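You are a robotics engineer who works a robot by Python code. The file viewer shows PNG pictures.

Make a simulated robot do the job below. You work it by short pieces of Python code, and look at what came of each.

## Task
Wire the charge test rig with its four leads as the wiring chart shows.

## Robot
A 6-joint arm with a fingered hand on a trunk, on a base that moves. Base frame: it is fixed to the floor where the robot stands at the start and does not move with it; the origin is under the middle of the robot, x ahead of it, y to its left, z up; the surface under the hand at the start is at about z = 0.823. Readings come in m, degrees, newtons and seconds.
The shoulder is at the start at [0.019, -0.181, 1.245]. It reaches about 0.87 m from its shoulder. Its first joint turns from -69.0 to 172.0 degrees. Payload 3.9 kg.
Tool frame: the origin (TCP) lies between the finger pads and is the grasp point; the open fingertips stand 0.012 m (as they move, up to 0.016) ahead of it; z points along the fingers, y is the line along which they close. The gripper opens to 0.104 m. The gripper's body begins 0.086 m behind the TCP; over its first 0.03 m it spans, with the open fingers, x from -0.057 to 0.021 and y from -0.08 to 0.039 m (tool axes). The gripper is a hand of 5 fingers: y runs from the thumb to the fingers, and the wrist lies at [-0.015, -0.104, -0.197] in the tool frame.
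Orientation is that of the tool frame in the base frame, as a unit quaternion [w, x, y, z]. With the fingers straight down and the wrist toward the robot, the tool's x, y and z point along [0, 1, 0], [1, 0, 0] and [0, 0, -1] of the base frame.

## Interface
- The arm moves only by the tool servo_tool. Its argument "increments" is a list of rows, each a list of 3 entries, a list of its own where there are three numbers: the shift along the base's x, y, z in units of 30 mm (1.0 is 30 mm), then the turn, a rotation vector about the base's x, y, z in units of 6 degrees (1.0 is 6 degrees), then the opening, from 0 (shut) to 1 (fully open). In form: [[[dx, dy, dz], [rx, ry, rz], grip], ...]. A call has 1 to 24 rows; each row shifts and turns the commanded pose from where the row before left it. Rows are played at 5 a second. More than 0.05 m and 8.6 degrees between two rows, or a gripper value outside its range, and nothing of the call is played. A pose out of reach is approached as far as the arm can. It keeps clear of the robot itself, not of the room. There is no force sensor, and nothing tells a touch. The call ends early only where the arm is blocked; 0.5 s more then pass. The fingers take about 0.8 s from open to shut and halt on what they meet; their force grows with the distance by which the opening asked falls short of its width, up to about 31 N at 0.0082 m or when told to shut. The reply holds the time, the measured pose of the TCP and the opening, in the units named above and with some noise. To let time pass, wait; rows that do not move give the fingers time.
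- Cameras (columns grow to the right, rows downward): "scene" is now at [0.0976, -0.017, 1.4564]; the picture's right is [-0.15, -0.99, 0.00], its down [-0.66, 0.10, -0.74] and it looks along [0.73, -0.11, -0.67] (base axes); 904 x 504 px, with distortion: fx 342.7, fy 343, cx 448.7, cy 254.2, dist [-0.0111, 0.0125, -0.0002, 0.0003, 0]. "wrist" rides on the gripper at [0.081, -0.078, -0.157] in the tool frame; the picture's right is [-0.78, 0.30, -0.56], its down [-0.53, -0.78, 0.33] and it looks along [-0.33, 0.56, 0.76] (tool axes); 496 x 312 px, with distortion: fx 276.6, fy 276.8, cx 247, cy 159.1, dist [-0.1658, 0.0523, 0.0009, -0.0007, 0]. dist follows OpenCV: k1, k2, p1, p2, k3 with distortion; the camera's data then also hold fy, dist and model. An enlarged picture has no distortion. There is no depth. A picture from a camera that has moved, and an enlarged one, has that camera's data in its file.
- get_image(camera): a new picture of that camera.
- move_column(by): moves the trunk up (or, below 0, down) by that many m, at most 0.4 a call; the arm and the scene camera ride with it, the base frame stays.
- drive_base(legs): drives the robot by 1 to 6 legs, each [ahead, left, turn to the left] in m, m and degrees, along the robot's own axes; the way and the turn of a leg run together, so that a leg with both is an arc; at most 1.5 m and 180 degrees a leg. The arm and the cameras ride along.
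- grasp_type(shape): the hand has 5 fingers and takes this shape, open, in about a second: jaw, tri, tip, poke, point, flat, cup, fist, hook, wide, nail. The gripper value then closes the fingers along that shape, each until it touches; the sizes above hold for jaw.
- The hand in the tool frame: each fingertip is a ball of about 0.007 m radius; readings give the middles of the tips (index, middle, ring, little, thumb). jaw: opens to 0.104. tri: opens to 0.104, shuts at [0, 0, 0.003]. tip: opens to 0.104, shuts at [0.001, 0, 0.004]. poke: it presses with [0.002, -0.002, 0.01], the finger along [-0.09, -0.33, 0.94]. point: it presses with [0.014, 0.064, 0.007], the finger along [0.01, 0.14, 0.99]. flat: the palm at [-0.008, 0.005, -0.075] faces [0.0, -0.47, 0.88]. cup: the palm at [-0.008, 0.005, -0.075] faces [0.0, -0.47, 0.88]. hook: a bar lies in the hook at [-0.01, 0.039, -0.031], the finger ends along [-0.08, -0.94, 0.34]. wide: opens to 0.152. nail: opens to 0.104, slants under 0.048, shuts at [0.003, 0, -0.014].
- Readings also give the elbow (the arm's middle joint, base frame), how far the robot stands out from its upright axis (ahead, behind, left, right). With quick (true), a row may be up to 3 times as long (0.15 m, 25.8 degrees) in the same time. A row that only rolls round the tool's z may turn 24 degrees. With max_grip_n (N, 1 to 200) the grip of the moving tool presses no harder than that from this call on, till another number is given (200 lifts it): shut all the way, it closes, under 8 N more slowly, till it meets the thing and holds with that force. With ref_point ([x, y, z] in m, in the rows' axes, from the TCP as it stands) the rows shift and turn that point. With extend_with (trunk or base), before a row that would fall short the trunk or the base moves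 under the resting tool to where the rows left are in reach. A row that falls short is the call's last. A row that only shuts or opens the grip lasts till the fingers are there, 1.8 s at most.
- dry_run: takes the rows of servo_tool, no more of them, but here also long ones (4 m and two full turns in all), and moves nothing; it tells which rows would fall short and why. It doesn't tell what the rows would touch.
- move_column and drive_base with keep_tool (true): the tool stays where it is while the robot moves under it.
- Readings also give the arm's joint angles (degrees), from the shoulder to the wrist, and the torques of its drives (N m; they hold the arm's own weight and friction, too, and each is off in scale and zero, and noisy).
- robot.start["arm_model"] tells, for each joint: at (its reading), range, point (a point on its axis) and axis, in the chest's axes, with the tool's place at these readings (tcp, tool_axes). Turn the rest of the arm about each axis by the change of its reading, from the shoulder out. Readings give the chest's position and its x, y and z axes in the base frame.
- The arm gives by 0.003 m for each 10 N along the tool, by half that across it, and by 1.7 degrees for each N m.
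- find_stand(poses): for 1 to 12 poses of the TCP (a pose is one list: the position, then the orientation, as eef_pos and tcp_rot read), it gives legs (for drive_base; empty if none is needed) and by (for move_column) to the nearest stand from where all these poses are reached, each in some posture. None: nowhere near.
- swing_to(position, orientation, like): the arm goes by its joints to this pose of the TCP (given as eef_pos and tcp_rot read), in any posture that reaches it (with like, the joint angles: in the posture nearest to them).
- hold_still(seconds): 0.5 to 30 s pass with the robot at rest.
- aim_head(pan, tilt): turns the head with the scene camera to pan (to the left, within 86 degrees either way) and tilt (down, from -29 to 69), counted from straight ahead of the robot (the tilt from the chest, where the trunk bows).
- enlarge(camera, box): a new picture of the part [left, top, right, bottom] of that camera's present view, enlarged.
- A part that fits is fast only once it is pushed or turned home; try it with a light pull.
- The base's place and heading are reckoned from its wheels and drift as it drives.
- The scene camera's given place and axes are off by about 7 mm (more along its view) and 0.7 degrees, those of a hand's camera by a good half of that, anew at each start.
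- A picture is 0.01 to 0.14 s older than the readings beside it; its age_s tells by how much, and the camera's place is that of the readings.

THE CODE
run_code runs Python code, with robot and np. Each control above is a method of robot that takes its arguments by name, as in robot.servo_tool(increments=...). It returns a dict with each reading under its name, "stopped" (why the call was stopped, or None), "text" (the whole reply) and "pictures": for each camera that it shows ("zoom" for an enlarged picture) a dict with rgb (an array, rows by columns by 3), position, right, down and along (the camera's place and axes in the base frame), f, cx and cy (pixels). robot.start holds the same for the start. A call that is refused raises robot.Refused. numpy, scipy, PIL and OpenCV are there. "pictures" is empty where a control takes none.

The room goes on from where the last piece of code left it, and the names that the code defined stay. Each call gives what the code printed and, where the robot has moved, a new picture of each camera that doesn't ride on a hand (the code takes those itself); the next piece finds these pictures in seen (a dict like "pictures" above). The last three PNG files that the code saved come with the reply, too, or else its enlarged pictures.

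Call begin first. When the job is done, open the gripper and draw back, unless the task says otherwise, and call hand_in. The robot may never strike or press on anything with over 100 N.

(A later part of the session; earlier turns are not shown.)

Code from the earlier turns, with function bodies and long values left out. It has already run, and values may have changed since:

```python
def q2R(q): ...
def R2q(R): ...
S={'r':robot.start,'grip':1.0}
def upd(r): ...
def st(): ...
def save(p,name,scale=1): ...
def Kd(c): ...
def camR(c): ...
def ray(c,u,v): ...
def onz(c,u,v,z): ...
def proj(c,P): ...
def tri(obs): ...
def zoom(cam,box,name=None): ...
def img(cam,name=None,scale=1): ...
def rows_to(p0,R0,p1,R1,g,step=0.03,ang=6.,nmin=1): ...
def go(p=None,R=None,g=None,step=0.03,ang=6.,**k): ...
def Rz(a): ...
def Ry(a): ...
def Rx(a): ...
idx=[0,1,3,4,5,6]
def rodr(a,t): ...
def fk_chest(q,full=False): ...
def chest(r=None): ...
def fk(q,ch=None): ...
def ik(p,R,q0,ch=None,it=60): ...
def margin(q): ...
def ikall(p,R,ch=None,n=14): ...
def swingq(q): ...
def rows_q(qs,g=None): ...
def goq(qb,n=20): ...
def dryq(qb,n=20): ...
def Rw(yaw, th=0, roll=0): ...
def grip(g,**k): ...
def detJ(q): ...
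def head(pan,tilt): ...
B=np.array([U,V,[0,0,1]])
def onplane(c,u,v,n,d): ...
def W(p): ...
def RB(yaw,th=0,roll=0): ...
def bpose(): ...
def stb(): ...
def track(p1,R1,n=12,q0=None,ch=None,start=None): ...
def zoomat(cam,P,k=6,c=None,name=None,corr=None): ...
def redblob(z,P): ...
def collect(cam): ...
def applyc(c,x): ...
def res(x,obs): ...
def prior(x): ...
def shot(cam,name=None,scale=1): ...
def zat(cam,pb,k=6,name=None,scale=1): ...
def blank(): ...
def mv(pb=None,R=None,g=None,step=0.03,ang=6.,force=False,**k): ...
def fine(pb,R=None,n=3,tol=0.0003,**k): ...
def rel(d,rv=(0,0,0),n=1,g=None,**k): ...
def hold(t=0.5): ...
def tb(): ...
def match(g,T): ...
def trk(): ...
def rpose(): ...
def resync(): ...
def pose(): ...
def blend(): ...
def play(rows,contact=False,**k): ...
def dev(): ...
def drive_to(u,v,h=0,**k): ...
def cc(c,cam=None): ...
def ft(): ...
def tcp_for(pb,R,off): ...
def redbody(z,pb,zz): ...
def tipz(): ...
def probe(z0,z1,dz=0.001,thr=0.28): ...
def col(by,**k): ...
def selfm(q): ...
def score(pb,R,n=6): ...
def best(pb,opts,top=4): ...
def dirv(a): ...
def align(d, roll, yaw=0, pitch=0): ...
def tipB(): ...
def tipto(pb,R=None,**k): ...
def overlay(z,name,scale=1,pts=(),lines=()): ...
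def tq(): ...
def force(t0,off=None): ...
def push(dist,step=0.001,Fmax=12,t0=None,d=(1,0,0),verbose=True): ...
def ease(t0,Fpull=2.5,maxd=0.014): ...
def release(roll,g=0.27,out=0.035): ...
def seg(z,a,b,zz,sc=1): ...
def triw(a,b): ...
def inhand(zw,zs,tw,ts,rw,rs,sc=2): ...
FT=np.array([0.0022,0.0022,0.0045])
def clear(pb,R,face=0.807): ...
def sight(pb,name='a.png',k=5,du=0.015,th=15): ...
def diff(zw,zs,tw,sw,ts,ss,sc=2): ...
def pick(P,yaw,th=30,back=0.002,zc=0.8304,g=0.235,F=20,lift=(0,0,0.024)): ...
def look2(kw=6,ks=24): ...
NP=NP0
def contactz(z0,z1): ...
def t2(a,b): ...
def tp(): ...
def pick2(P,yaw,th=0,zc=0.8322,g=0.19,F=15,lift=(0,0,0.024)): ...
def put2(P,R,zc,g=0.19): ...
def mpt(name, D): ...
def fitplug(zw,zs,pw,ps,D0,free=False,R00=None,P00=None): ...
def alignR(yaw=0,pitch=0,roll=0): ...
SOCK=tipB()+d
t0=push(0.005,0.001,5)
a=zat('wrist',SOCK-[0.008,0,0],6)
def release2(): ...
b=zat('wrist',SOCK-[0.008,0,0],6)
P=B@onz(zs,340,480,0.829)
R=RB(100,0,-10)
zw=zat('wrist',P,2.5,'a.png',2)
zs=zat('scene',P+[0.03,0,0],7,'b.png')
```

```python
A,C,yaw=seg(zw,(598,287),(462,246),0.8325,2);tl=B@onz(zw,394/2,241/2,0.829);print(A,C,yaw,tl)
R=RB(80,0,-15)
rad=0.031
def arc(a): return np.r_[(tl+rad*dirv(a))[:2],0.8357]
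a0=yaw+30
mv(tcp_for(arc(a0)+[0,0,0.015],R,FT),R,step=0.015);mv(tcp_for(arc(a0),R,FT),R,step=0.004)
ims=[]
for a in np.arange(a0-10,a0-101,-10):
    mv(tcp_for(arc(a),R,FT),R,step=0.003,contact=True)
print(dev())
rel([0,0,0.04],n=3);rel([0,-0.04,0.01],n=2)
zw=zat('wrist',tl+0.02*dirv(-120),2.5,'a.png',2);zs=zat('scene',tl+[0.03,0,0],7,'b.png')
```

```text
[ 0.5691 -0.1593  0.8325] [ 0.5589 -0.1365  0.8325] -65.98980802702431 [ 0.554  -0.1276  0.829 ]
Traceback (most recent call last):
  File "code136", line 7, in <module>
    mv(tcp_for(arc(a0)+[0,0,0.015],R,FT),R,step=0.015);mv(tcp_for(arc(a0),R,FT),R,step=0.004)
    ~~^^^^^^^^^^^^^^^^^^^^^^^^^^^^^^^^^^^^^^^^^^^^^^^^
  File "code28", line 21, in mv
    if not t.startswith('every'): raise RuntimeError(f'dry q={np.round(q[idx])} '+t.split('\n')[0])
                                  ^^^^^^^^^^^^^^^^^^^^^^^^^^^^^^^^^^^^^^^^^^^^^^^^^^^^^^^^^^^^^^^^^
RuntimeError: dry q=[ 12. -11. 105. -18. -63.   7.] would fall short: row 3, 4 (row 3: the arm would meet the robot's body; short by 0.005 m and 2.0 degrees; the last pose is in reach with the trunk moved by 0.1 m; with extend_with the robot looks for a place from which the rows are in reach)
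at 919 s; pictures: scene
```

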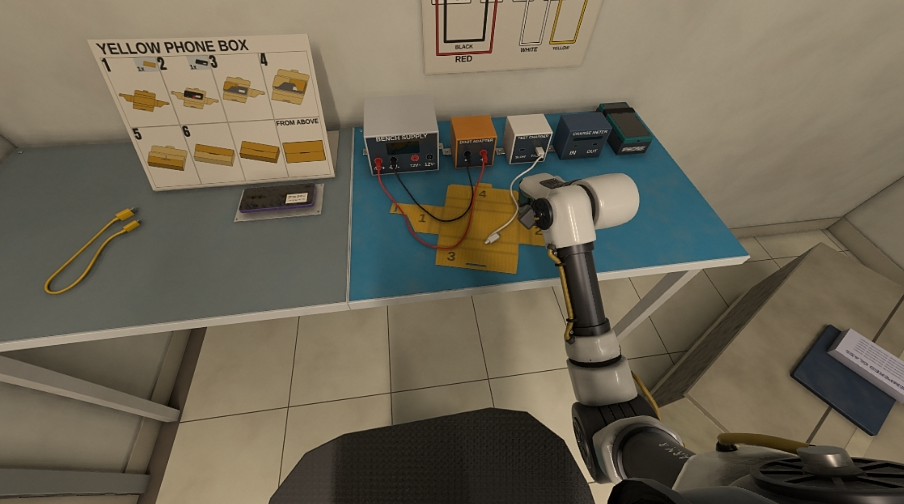

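```python
import inspect
names=['B','W','U','RB','dirv','pose','stb','ft','dev','hold','grip','rel','mv','tcp_for','score','best','clear','drive_to','col','head','upd','zat','shot','save','blank','onz','onplane','seg','triw','inhand','align','fitplug','alignR','tipB','tipto','look2','diff','tq','force','push','ease','release','release2','sight','probe','pick','pick2','put2','tipz','tp']
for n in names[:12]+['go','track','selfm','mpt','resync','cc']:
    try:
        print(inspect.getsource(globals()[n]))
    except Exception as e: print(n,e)
stb()
zs=shot('scene','a.png',1.5); zw=shot('wrist','b.png',2)
```

```text
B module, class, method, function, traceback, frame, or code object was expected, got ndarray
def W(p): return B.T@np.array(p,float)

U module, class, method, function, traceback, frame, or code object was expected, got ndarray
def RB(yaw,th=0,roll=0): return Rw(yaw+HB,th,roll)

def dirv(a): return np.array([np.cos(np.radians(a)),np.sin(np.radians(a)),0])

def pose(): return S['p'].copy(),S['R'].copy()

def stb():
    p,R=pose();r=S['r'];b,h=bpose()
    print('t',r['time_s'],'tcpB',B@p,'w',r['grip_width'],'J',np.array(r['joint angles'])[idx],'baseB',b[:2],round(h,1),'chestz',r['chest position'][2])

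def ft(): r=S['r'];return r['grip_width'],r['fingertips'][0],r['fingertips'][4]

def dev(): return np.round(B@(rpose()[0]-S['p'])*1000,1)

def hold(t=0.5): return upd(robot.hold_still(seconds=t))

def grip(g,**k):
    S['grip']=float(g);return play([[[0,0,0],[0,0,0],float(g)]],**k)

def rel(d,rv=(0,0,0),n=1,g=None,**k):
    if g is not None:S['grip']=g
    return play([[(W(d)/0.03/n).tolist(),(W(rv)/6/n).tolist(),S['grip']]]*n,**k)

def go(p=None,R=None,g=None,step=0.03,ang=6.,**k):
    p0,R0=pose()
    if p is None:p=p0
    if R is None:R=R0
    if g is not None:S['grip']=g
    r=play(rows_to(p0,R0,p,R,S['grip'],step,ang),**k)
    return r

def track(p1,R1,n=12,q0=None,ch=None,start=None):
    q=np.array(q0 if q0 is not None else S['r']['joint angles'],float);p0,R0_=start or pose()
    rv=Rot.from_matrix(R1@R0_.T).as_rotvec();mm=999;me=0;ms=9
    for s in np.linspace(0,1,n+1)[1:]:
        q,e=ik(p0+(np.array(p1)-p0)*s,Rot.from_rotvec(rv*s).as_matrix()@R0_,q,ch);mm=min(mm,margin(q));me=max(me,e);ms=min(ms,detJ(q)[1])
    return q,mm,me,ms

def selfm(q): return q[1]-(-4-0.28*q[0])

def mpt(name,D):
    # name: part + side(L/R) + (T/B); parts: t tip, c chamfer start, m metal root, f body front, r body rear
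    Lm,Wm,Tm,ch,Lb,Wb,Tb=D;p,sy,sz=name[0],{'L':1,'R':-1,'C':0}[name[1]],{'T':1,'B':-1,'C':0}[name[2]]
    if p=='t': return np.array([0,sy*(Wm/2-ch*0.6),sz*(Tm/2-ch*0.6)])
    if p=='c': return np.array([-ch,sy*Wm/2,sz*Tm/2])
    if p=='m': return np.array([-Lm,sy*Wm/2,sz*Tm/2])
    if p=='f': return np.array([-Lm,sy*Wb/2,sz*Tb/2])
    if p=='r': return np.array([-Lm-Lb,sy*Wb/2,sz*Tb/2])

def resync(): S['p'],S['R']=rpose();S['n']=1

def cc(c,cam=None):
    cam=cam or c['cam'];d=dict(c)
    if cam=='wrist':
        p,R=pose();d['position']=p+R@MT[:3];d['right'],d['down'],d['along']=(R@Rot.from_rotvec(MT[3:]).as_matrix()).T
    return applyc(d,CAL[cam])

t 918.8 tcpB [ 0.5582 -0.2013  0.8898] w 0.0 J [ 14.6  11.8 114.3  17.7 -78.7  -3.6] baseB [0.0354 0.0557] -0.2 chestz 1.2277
at 919 s; pictures: a.png, b.png
```

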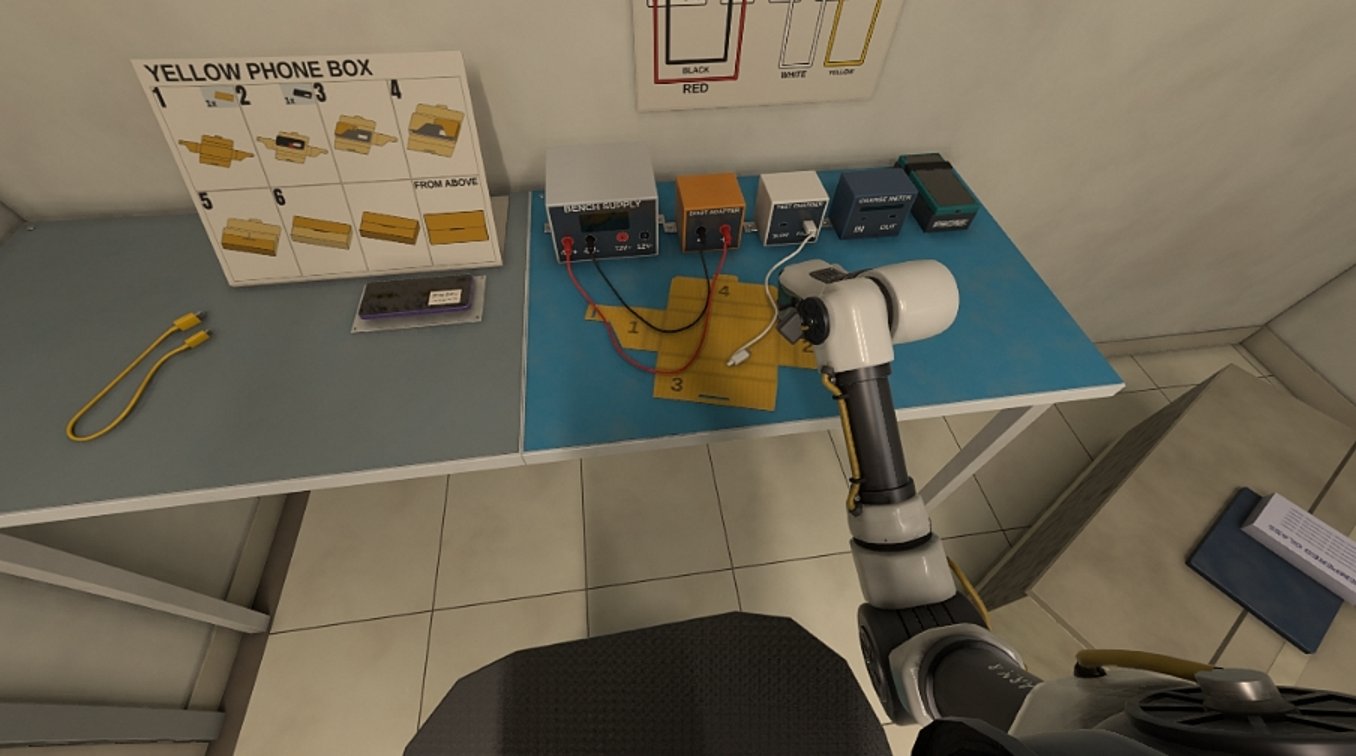

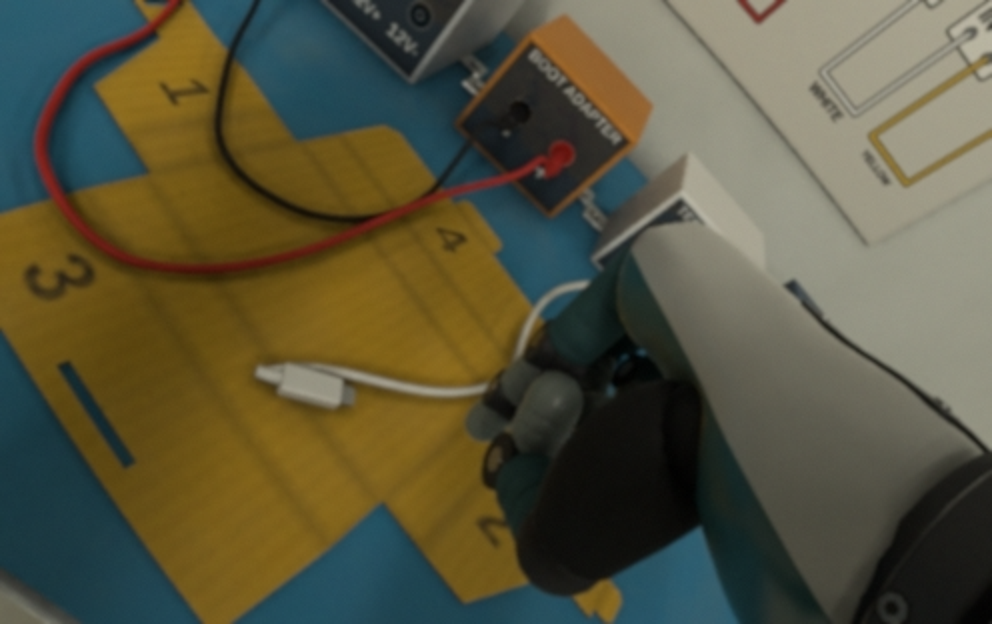

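```python
drive_to(0.035,0.14,0);stb()
R=RB(80,0,-15)
print(score(tcp_for([0.58,-0.146,0.88],R,FT),R))
mv(tcp_for([0.58,-0.16,0.88],R,FT),R,step=0.02);hold();stb()
zw=zat('wrist',[0.562,-0.145,0.828],3,'a.png',2)
zs=zat('scene',[0.562,-0.145,0.828],6,'b.png')
```

```text
t 920.6 tcpB [ 0.5582 -0.2013  0.8898] w 0.0 J [ 14.6  12.  114.3  17.9 -78.6  -3.4] baseB [0.0349 0.1331] -0.1 chestz 1.2283
t 920.6 tcpB [ 0.5586 -0.1156  0.8898] w 0.0 J [ 14.6  12.  114.3  17.9 -78.6  -3.4] baseB [0.0349 0.1331] -0.1 chestz 1.2283
(np.float64(21.89206591071866), array([ 13.7543,   6.7435,   0.    , 108.9101,  -2.916 , -69.0976,  11.6009]))
t 922.2 tcpB [ 0.5764 -0.1614  0.8843] w 0.0 J [ 13.6   9.4 109.4  -0.7 -69.4  12.5] baseB [0.035 0.133] -0.1 chestz 1.2283
at 922 s; pictures: scene, a.png, b.png
```

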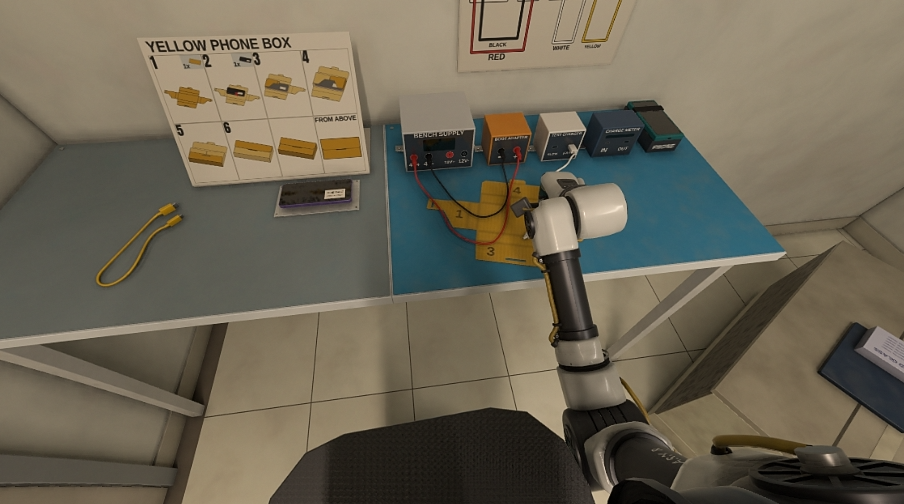

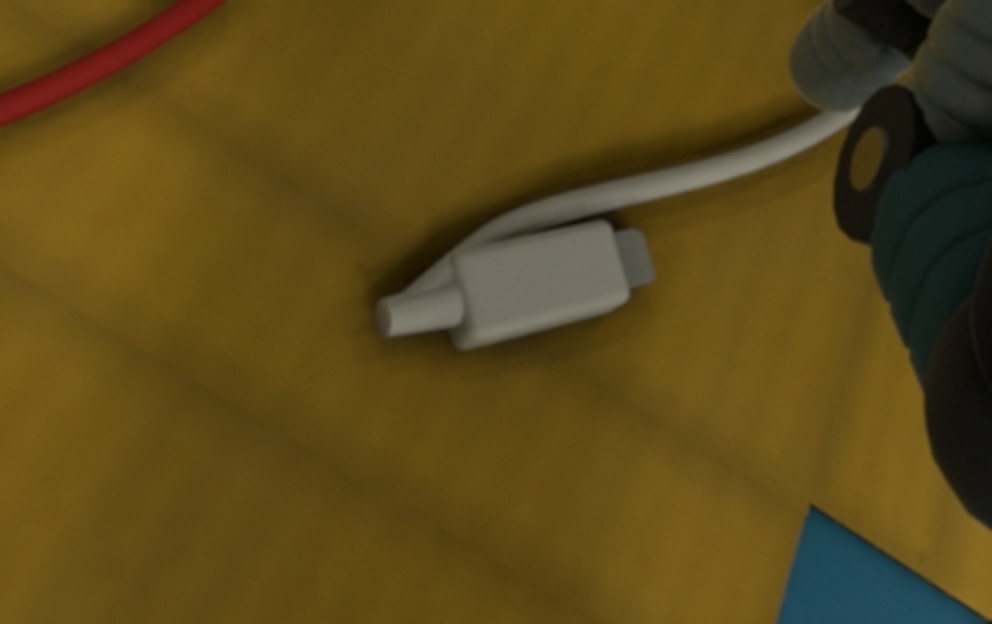

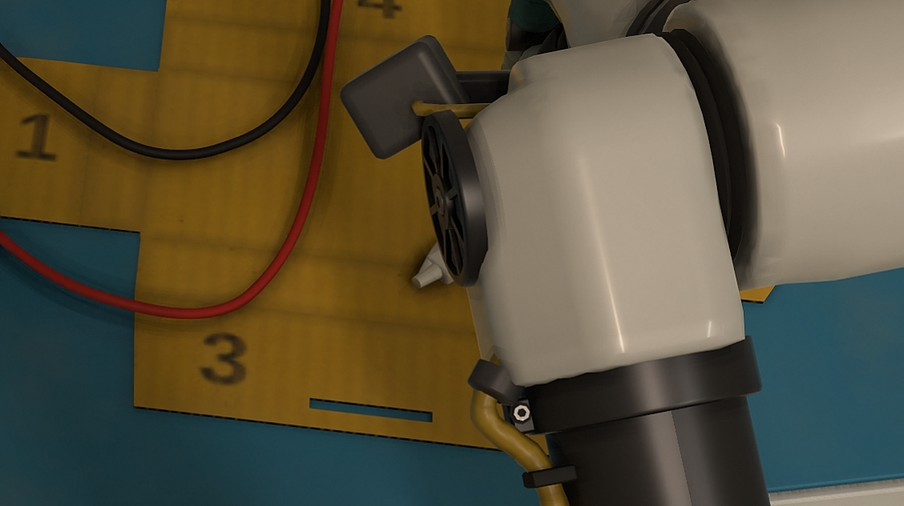

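```python
A,C,yaw=seg(zw,(620,255),(462,288),0.8322,2);print(A,C,yaw,np.linalg.norm(A-C))
tl=B@onz(zw,388/2,317/2,0.8285);print(tl)
def ftp(): p,R=pose();return B@(p+R@FT)
P0=tl+0.031*dirv(yaw+32)
mv(tcp_for([P0[0],P0[1],0.848],R,FT),R,step=0.01)
a=zat('wrist',ftp()-[0,0,0.015],4)
mv(tcp_for([P0[0],P0[1],0.8357],R,FT),R,step=0.003)
b=zat('wrist',ftp(),4)
for an in np.arange(22,-31,-10):
    P=tl+0.031*dirv(yaw+an);mv(tcp_for([P[0],P[1],0.8357],R,FT),R,step=0.003,contact=True)
c=zat('wrist',ftp(),4)
save(np.hstack([a['rgb'],b['rgb'],c['rgb']]),'a.png')
```

```text
[ 0.5689 -0.1581  0.8322] [ 0.558  -0.1348  0.8322] -64.91540922833242 0.025640664586055212
[ 0.5533 -0.127   0.8285]
at 930 s; pictures: scene, a.png
```

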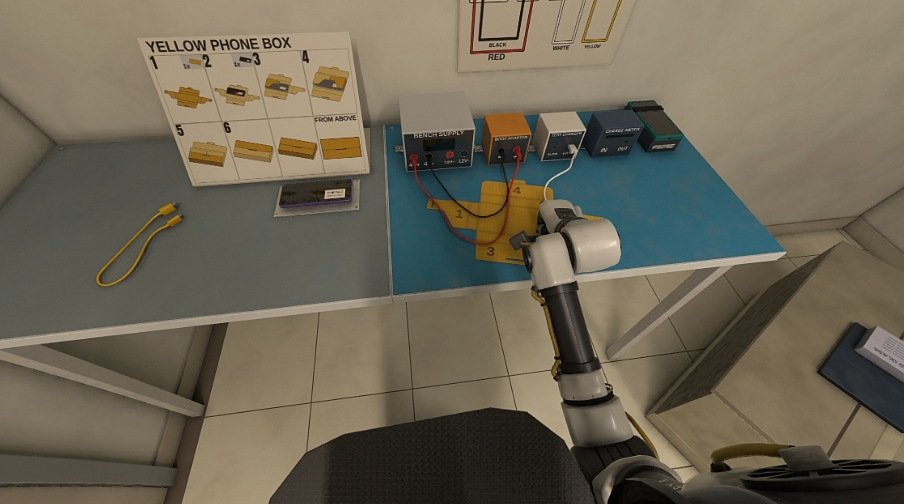

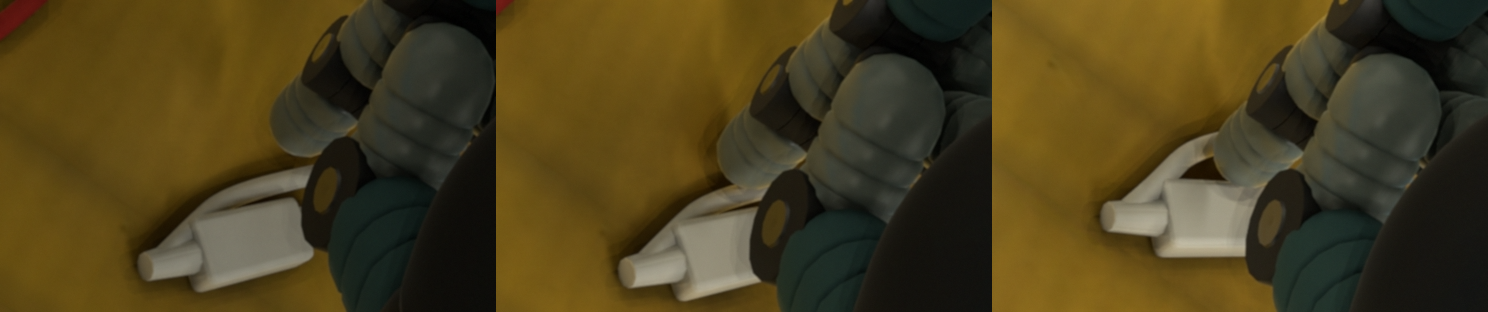

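```python
rel([0,0,0.02],n=3);rel([0.015,-0.02,0.01],n=2);hold()
zw=zat('wrist',[0.548,-0.15,0.828],3,'a.png',2)
```

```text
at 932 s; pictures: scene, a.png
```

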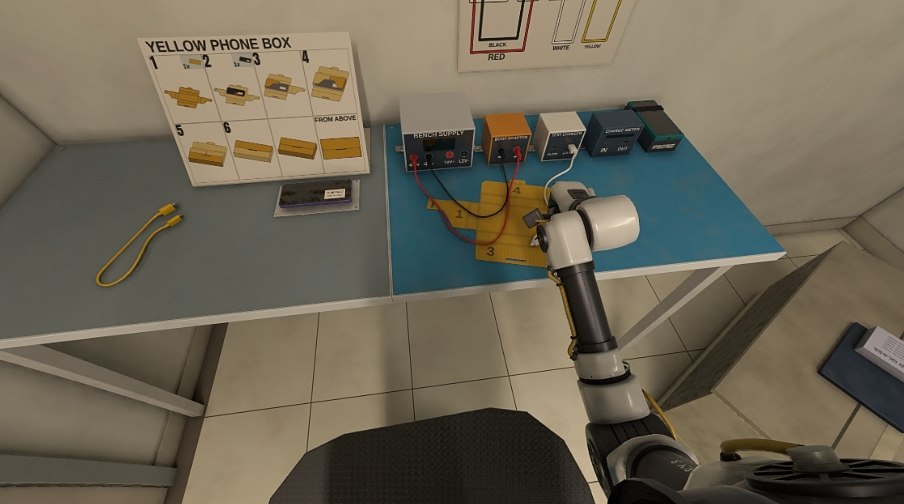

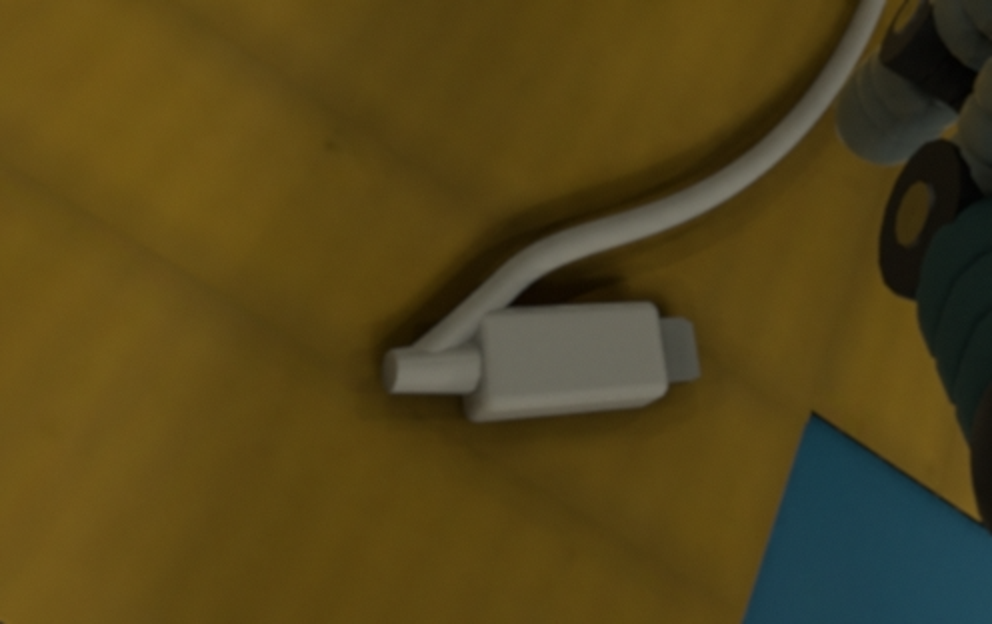

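```python
A,C,yaw=seg(zw,(661,345),(482,356),0.8322,2);print(A,C,yaw,np.linalg.norm(A-C))
tl=B@onz(zw,390/2,371/2,0.8285);print(tl)
e=dirv(yaw);n_=dirv(yaw+90)
for uv in [(440,335),(500,290),(545,252),(620,228),(700,198),(780,140),(850,55)]:
    P=B@onz(zw,uv[0]/2,uv[1]/2,0.8267);print(uv,P,np.round(((P-A)@e*1000,(P-A)@n_*1000),1))
zz=zat('wrist',C,8,'a.png',2)
```

```text
[ 0.5438 -0.1687  0.8322] [ 0.5363 -0.1446  0.8322] -72.78789643932089 0.02526709860680914
[ 0.5333 -0.1352  0.8285]
(440, 335) [ 0.5398 -0.1409  0.8267] [-27.8   4.4]
(500, 290) [ 0.5474 -0.1475  0.8267] [-19.2   9.8]
(545, 252) [ 0.5542 -0.1527  0.8267] [-12.2  14.7]
(620, 228) [ 0.5609 -0.1631  0.8267] [-0.3 18. ]
(700, 198) [ 0.5695 -0.1754  0.8267] [13.9 22.5]
(780, 140) [ 0.5838 -0.1887  0.8267] [30.9 32.3]
(850, 55) [ 0.605  -0.2018  0.8267] [49.7 48.6]
at 932 s; pictures: a.png
```

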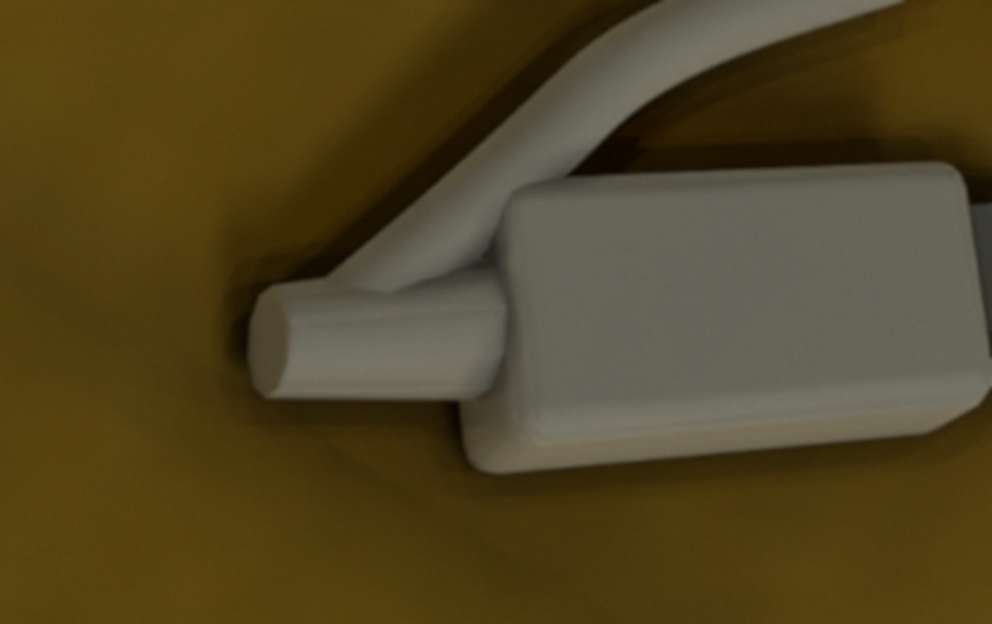

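```python
P0=A+0.001*e+0.0148*n_
mv(tcp_for([P0[0],P0[1],0.845],R,FT),R,step=0.01)
mv(tcp_for([P0[0],P0[1],0.8345],R,FT),R,step=0.003,contact=True)
ims=[zat('wrist',ftp(),4)['rgb']]
for x,y in [(0.002,0.009),(0.003,0.003),(0.003,-0.003)]:
    P=A+x*e+y*n_;mv(tcp_for([P[0],P[1],0.8335],R,FT),R,step=0.003,contact=True)
    ims.append(zat('wrist',ftp(),4)['rgb'])
save(np.vstack([np.hstack(ims[:2]),np.hstack(ims[2:])]),'a.png',1.3)
```

```text
at 937 s; pictures: scene, a.png
```

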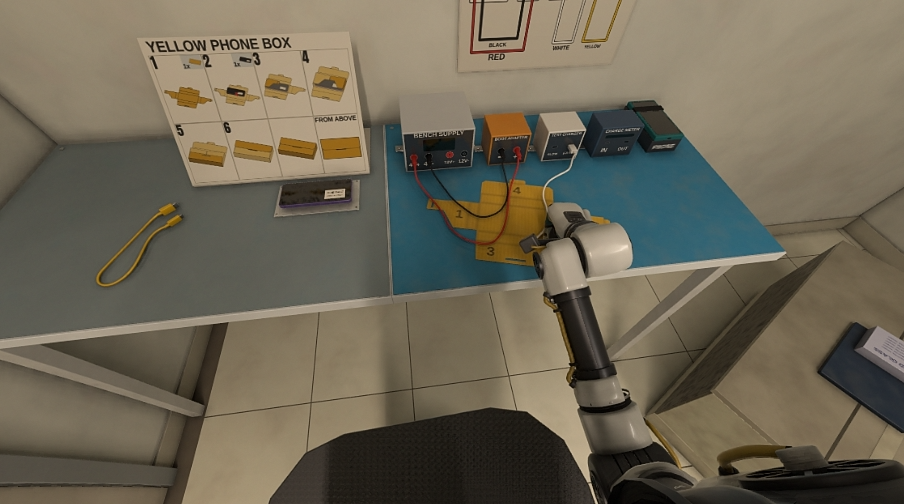

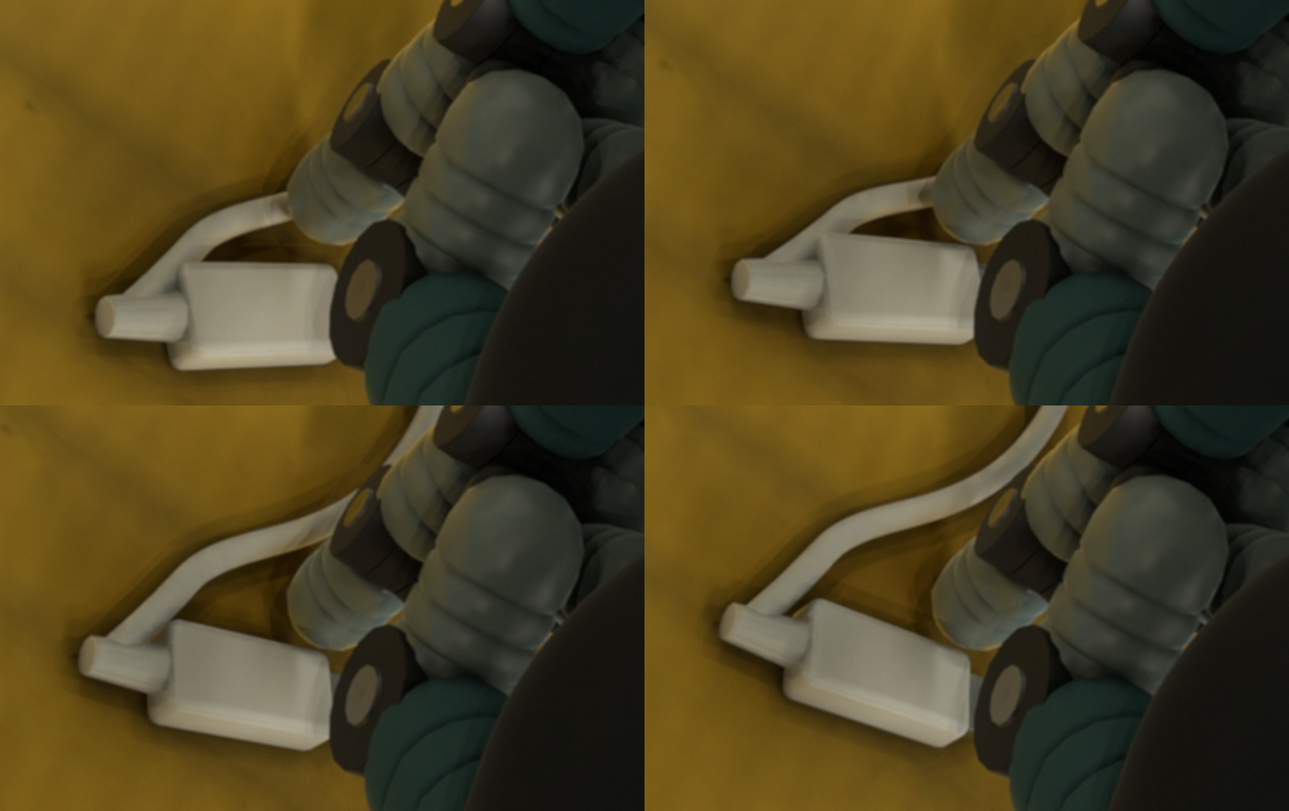

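```python
P=ftp();r0=P-tl;r0[2]=0;an0=np.degrees(np.arctan2(r0[1],r0[0]));rr=np.linalg.norm(r0);print(an0,rr)
ims=[]
for da in (8,16,24,32):
    Q=tl+rr*dirv(an0-da);mv(tcp_for([Q[0],Q[1],0.8335],R,FT),R,step=0.003,contact=True)
    ims.append(zat('wrist',ftp(),3)['rgb'])
save(np.vstack([np.hstack(ims[:2]),np.hstack(ims[2:])]),'a.png',1.3)
```

```text
-77.19592715070941 0.038242476048152424
at 940 s; pictures: scene, a.png
```

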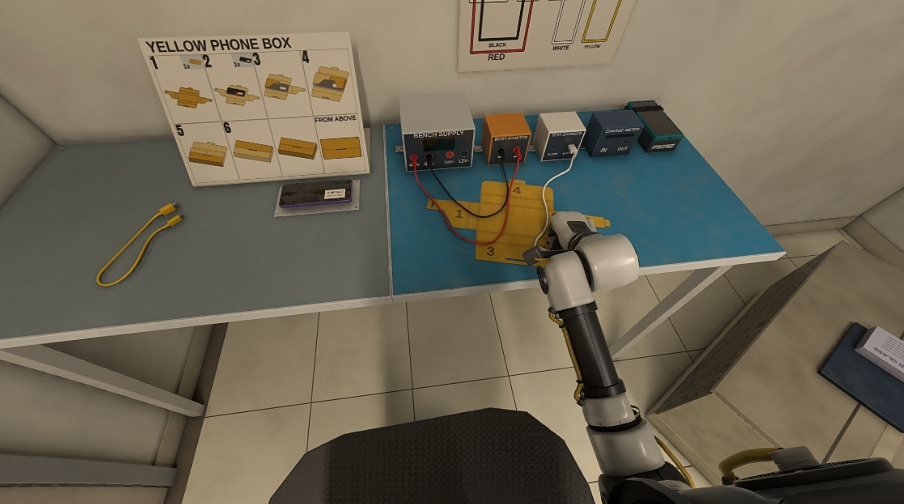

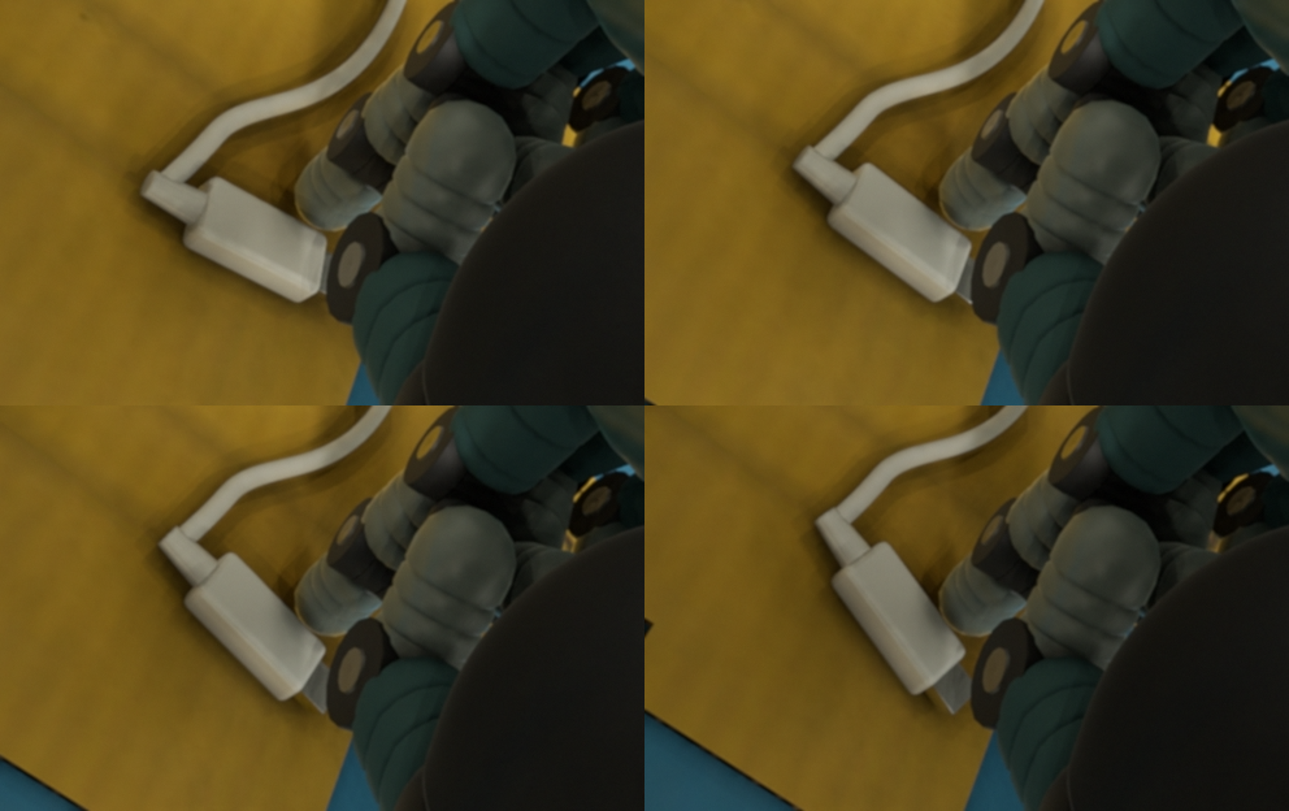

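```python
rel([0.002,-0.004,0.004]);rel([0,0,0.04],n=4)
upd(robot.grasp_type(shape='nail'));S['grip']=1.0
grip(0.235,max_grip_n=200)
R=RB(55,0,0)
mv(tcp_for([0.522,-0.152,0.865],R,NP),R,step=0.02);hold();stb()
zw=zat('wrist',[0.522,-0.152,0.83],3,'a.png',2)
```

```text
t 947.0 tcpB [ 0.5207 -0.1542  0.8504] w 0.0244 J [ 14.6   0.3 106.8 -20.1 -87.2  29.9] baseB [0.035 0.133] -0.1 chestz 1.2285
at 947 s; pictures: scene, a.png
```

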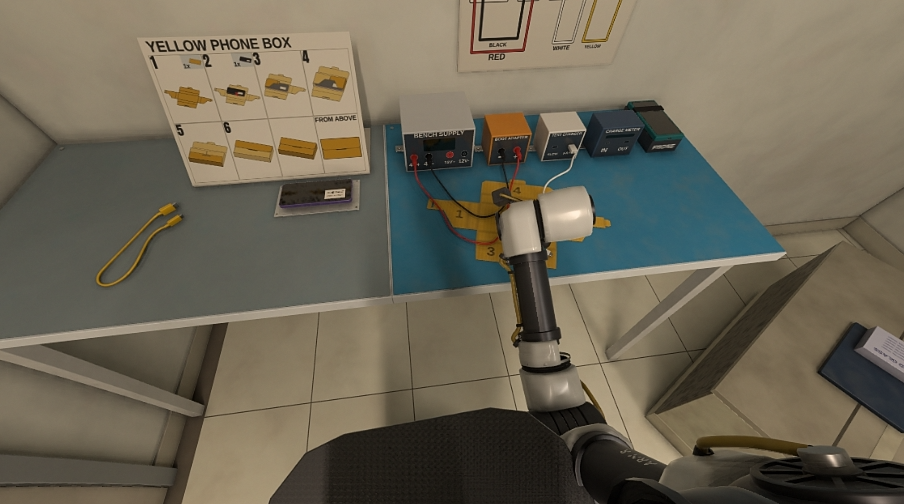

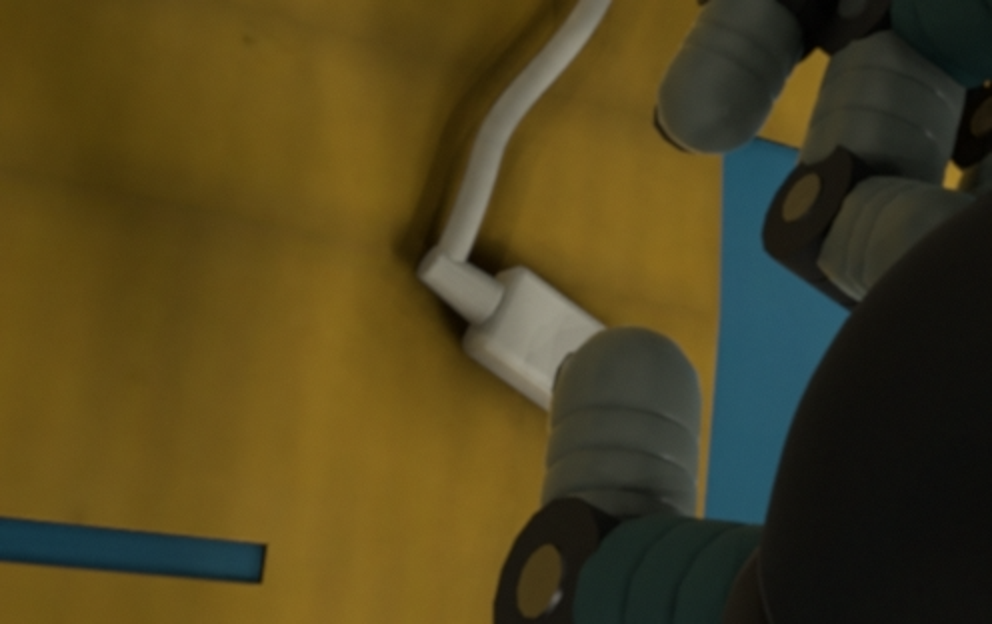

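```python
A,C,yaw=seg(zw,(605,329),(523,268),0.8320,2);print(A,C,yaw)
rc=B@onz(zw,501/2,298/2,0.8320);print(rc,(C-rc)@dirv(yaw+90))
tl=B@onz(zw,430/2,265/2,0.8285);print(tl)
ctr=C-0.0062*dirv(yaw+90)+0.012*dirv(yaw);print(ctr)
for yy,P in [(yaw+180,ctr)]:
    print(score(tcp_for(P,RB(yy),NP),RB(yy)))
```

```text
[ 0.5157 -0.1657  0.832 ] [ 0.5253 -0.1547  0.832 ] -131.15160411140275
[ 0.5219 -0.1505  0.832 ] 0.005289039527313825
[ 0.5278 -0.143   0.8285]
[ 0.5127 -0.1596  0.832 ]
(np.float64(12.05940543642825), array([ 11.809 ,   0.7331,   0.    , 102.5726, -22.804 , -83.0791,  38.1175]))
at 947 s; pictures: none, as the robot has not moved
```

```python
pick([0.513,-0.1596,0],48.9,th=0,back=0,zc=0.8315,g=0.22,F=15)
```

```text
[0.8356, 0.0, -0.3, -0.06, 0.05]
   [0.8346, 0.8, -0.2, -0.12, 0.13]
   [0.8336, 0.2, 0.0, -0.15, 0.15]
   [0.8326, 1.0, -0.5, -0.05, 0.08]
   [0.8316, 0.5, -0.7, 0.11, -0.08]
   [0.8306, 1.2, -1.8, 0.31, -0.23]
(0.0103, [0.0024, 0.0107, -0.0131], [0.0015, -0.0133, -0.0168])
(0.0078, [0.0026, 0.0095, -0.0141], [0.0026, -0.0135, -0.0148])
at 956 s; pictures: scene, a.png
```

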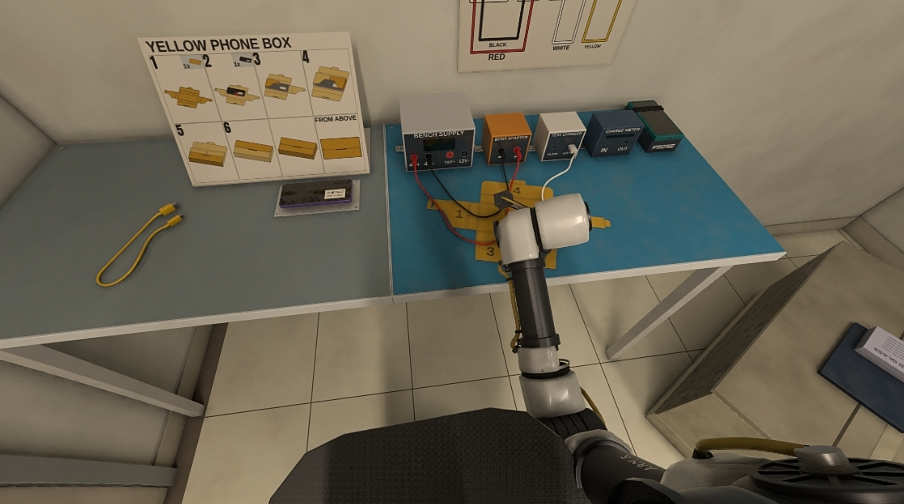

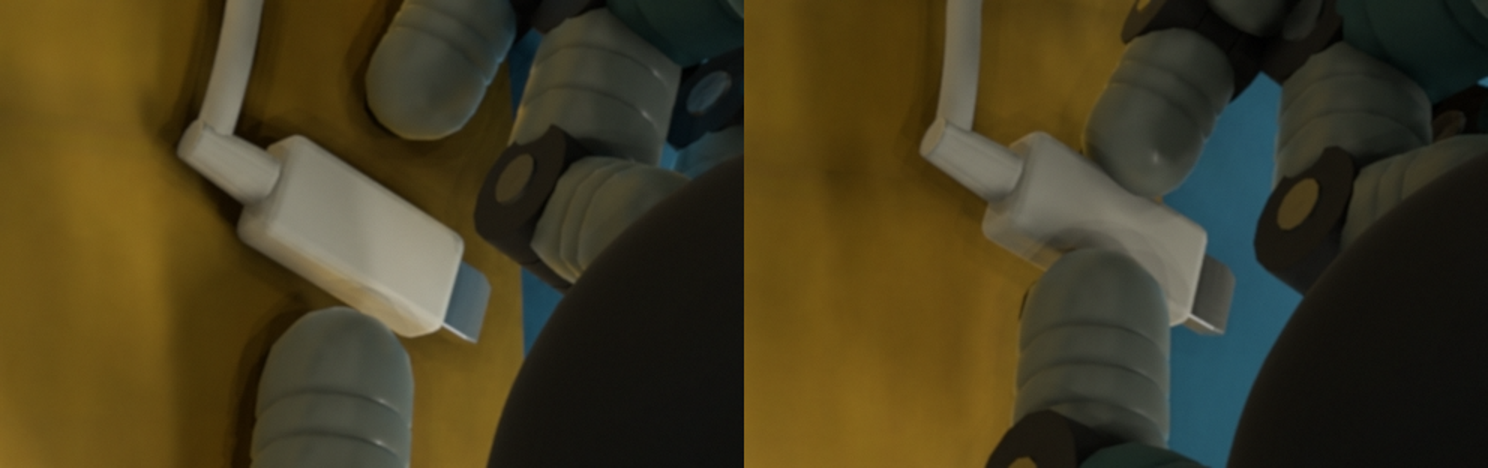

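```python
for bu,bv in [(0.035,-0.1),(0.1,-0.1),(0.14,-0.1),(0.1,-0.2),(0.14,-0.2),(0.14,-0.05)]:
    off=np.array([bu-0.035,bv-0.133,0])
    out=[]
    for yy in (150,170,180,190):
        R=RB(yy);P=np.array([0.62,-0.45,0.835])-off
        q,mm,me,ms=track(W(tcp_for(P,R,NP)),R,14)
        out.append((yy,round(mm,1),round(me*1000,1),round(selfm(q),1),round(ms,3)))
    print(bu,bv,[tuple(float(x) for x in o) for o in out],np.round(q[idx]))
```

```text
0.035 -0.1 [(150.0, 26.6, 0.1, 41.5, 0.047), (170.0, 18.3, 19.4, 41.5, 0.029), (180.0, 5.8, 38.8, 43.6, 0.018), (190.0, 8.4, 54.7, 40.1, 0.015)] [  62.   19.   28.   41. -107. -116.]
0.1 -0.1 [(150.0, 24.9, 0.0, 43.0, 0.089), (170.0, 13.4, 0.1, 42.6, 0.066), (180.0, 8.7, 0.2, 42.1, 0.052), (190.0, 6.0, 0.2, 41.7, 0.034)] [  54.   23.   40.   48. -109. -110.]
0.14 -0.1 [(150.0, 26.8, 0.0, 45.7, 0.097), (170.0, 13.5, 0.0, 44.5, 0.085), (180.0, 7.0, 0.1, 43.4, 0.077), (190.0, 1.3, 0.1, 42.1, 0.067)] [  40.   27.   64.   59. -114. -100.]
0.1 -0.2 [(150.0, 22.8, 0.0, 30.3, 0.116), (170.0, 12.7, 0.0, 31.3, 0.098), (180.0, 7.7, 0.0, 31.1, 0.087), (190.0, 3.2, 0.1, 30.6, 0.075)] [  43.   15.   63.   50. -112.  -94.]
0.14 -0.2 [(150.0, 23.1, 0.0, 31.6, 0.108), (170.0, 12.1, 0.0, 32.2, 0.107), (180.0, 6.2, 0.0, 31.7, 0.104), (190.0, 0.5, 0.0, 30.8, 0.096)] [  34.   17.   79.   56. -115.  -87.]
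0.14 -0.05 [(150.0, 27.1, 0.0, 50.7, 0.083), (170.0, 12.9, 0.1, 49.1, 0.068), (180.0, 6.8, 0.1, 47.9, 0.057), (190.0, 2.2, 0.1, 46.8, 0.044)] [  47.   30.   49.   56. -113. -110.]
at 956 s; pictures: none, as the robot has not moved
```

```python
R=RB(90)
mv(tcp_for([0.515,-0.17,0.862],R,NP),R,step=0.01,ang=4)
drive_to(0.06,-0.10,0);stb()
zw=zat('wrist',tipz(),2,'a.png',2)
```

```text
t 961.6 tcpB [ 0.5153 -0.1725  0.8474] w 0.0069 J [  9.8  19.3 112.8  16.8 -81.9   7.5] baseB [ 0.0605 -0.1002] 0.0 chestz 1.2282
t 961.6 tcpB [ 0.5395 -0.4094  0.8473] w 0.0069 J [  9.8  19.3 112.8  16.8 -81.9   7.5] baseB [ 0.0605 -0.1002] 0.0 chestz 1.2282
at 962 s; pictures: scene, a.png
```

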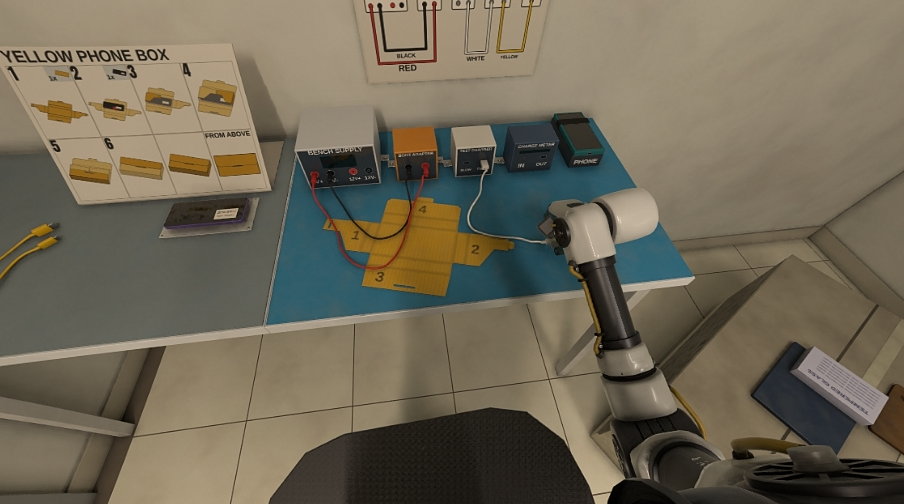

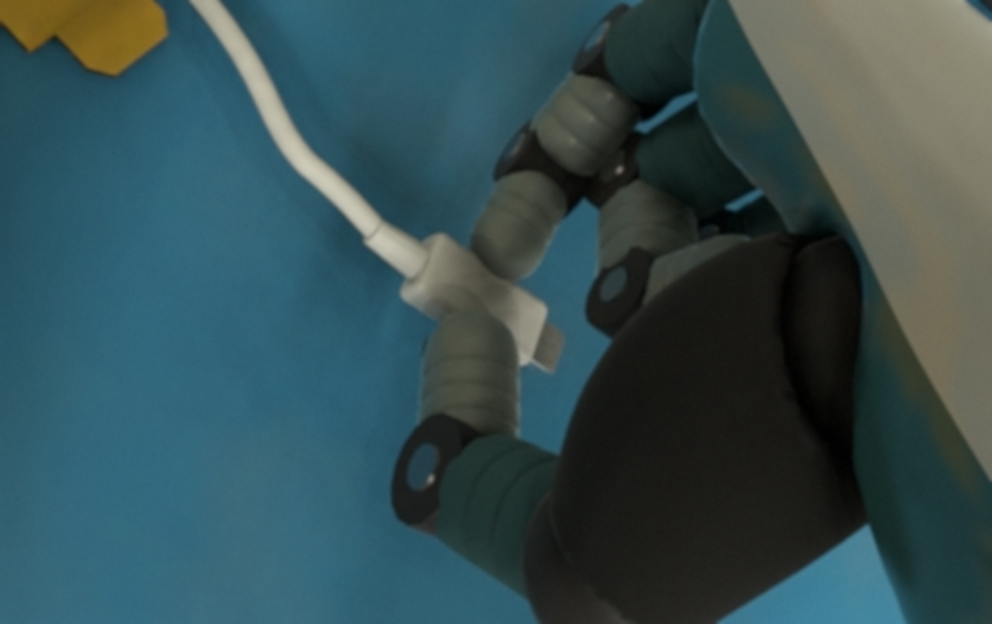

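```python
for yy,P in [(120,(0.535,-0.415)),(150,(0.54,-0.42)),(178,(0.555,-0.42))]:
    R=RB(yy);mv(tcp_for([P[0],P[1],0.855],R,NP),R,step=0.01,ang=5)
stb()
drive_to(0.11,-0.125,0);stb()
zw=zat('wrist',tipz(),2,'a.png',2)
```

```text
t 966.9 tcpB [ 0.5577 -0.4196  0.8405] w 0.0069 J [  35.9   26.4   76.2   62.5 -109.1  -80.8] baseB [ 0.0605 -0.1001] 0.0 chestz 1.2265
t 968.6 tcpB [ 0.5577 -0.4196  0.8405] w 0.0069 J [  35.8   26.4   76.3   62.6 -109.   -80.6] baseB [ 0.1139 -0.1251] -0.1 chestz 1.2275
t 968.6 tcpB [ 0.6075 -0.4437  0.8427] w 0.0069 J [  35.8   26.4   76.3   62.6 -109.   -80.6] baseB [ 0.1139 -0.1251] -0.1 chestz 1.2275
at 969 s; pictures: scene, a.png
```

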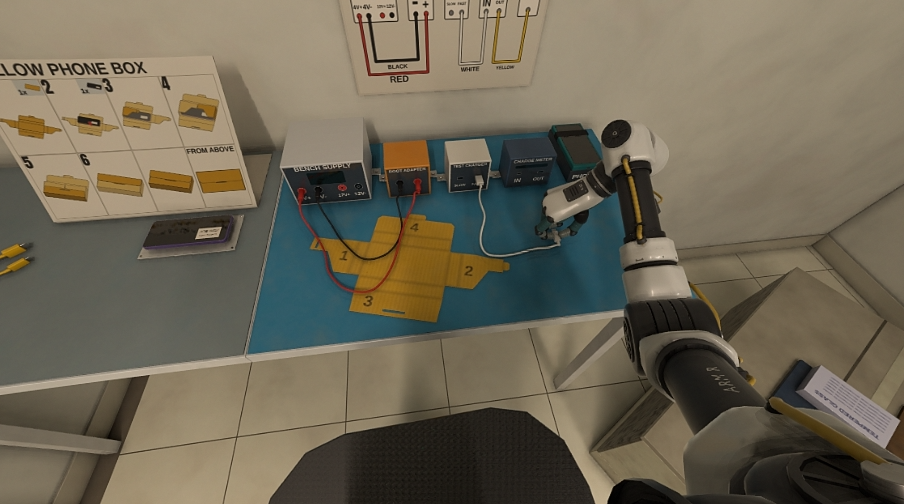

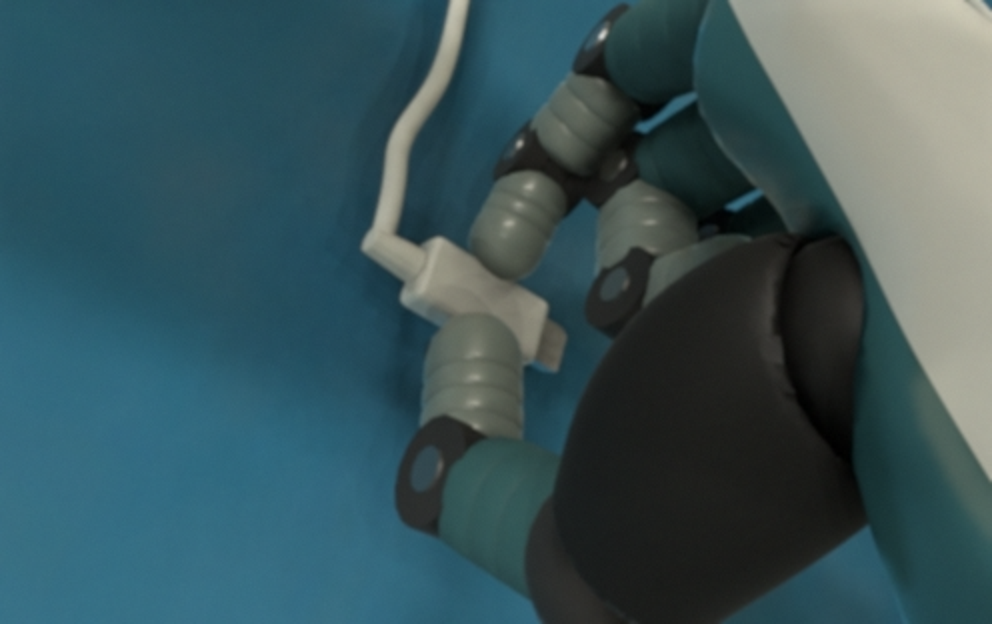

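```python
R=RB(180)
mv(tcp_for([0.64,-0.425,0.848],R,NP),R,step=0.008,ang=3)
mv(tcp_for([0.64,-0.425,0.837],R,NP),R,step=0.004)
probe(0.8355,0.8298,thr=0.2)
a=zat('wrist',tipz(),3)
grip(0,max_grip_n=5)
for gg in (0.12,0.16,0.22): grip(gg)
b=zat('wrist',tipz(),3)
rel([0,0,0.04],n=5)
c=zat('wrist',[0.64,-0.425,0.83],3)
save(np.hstack([a['rgb'],b['rgb'],c['rgb']]),'a.png')
```

```text
[0.8345, -0.6, 0.1, 0.05, -0.1]
   [0.8335, 0.1, -0.7, 0.12, -0.1]
   [0.8325, 1.1, 0.0, 0.13, -0.2]
   [0.8315, 0.5, 0.1, 0.03, -0.08]
   [0.8305, 1.1, -0.4, -0.03, 0.02]
   [0.8295, 2.0, -0.9, -0.04, -0.07]
at 979 s; pictures: scene, a.png
```

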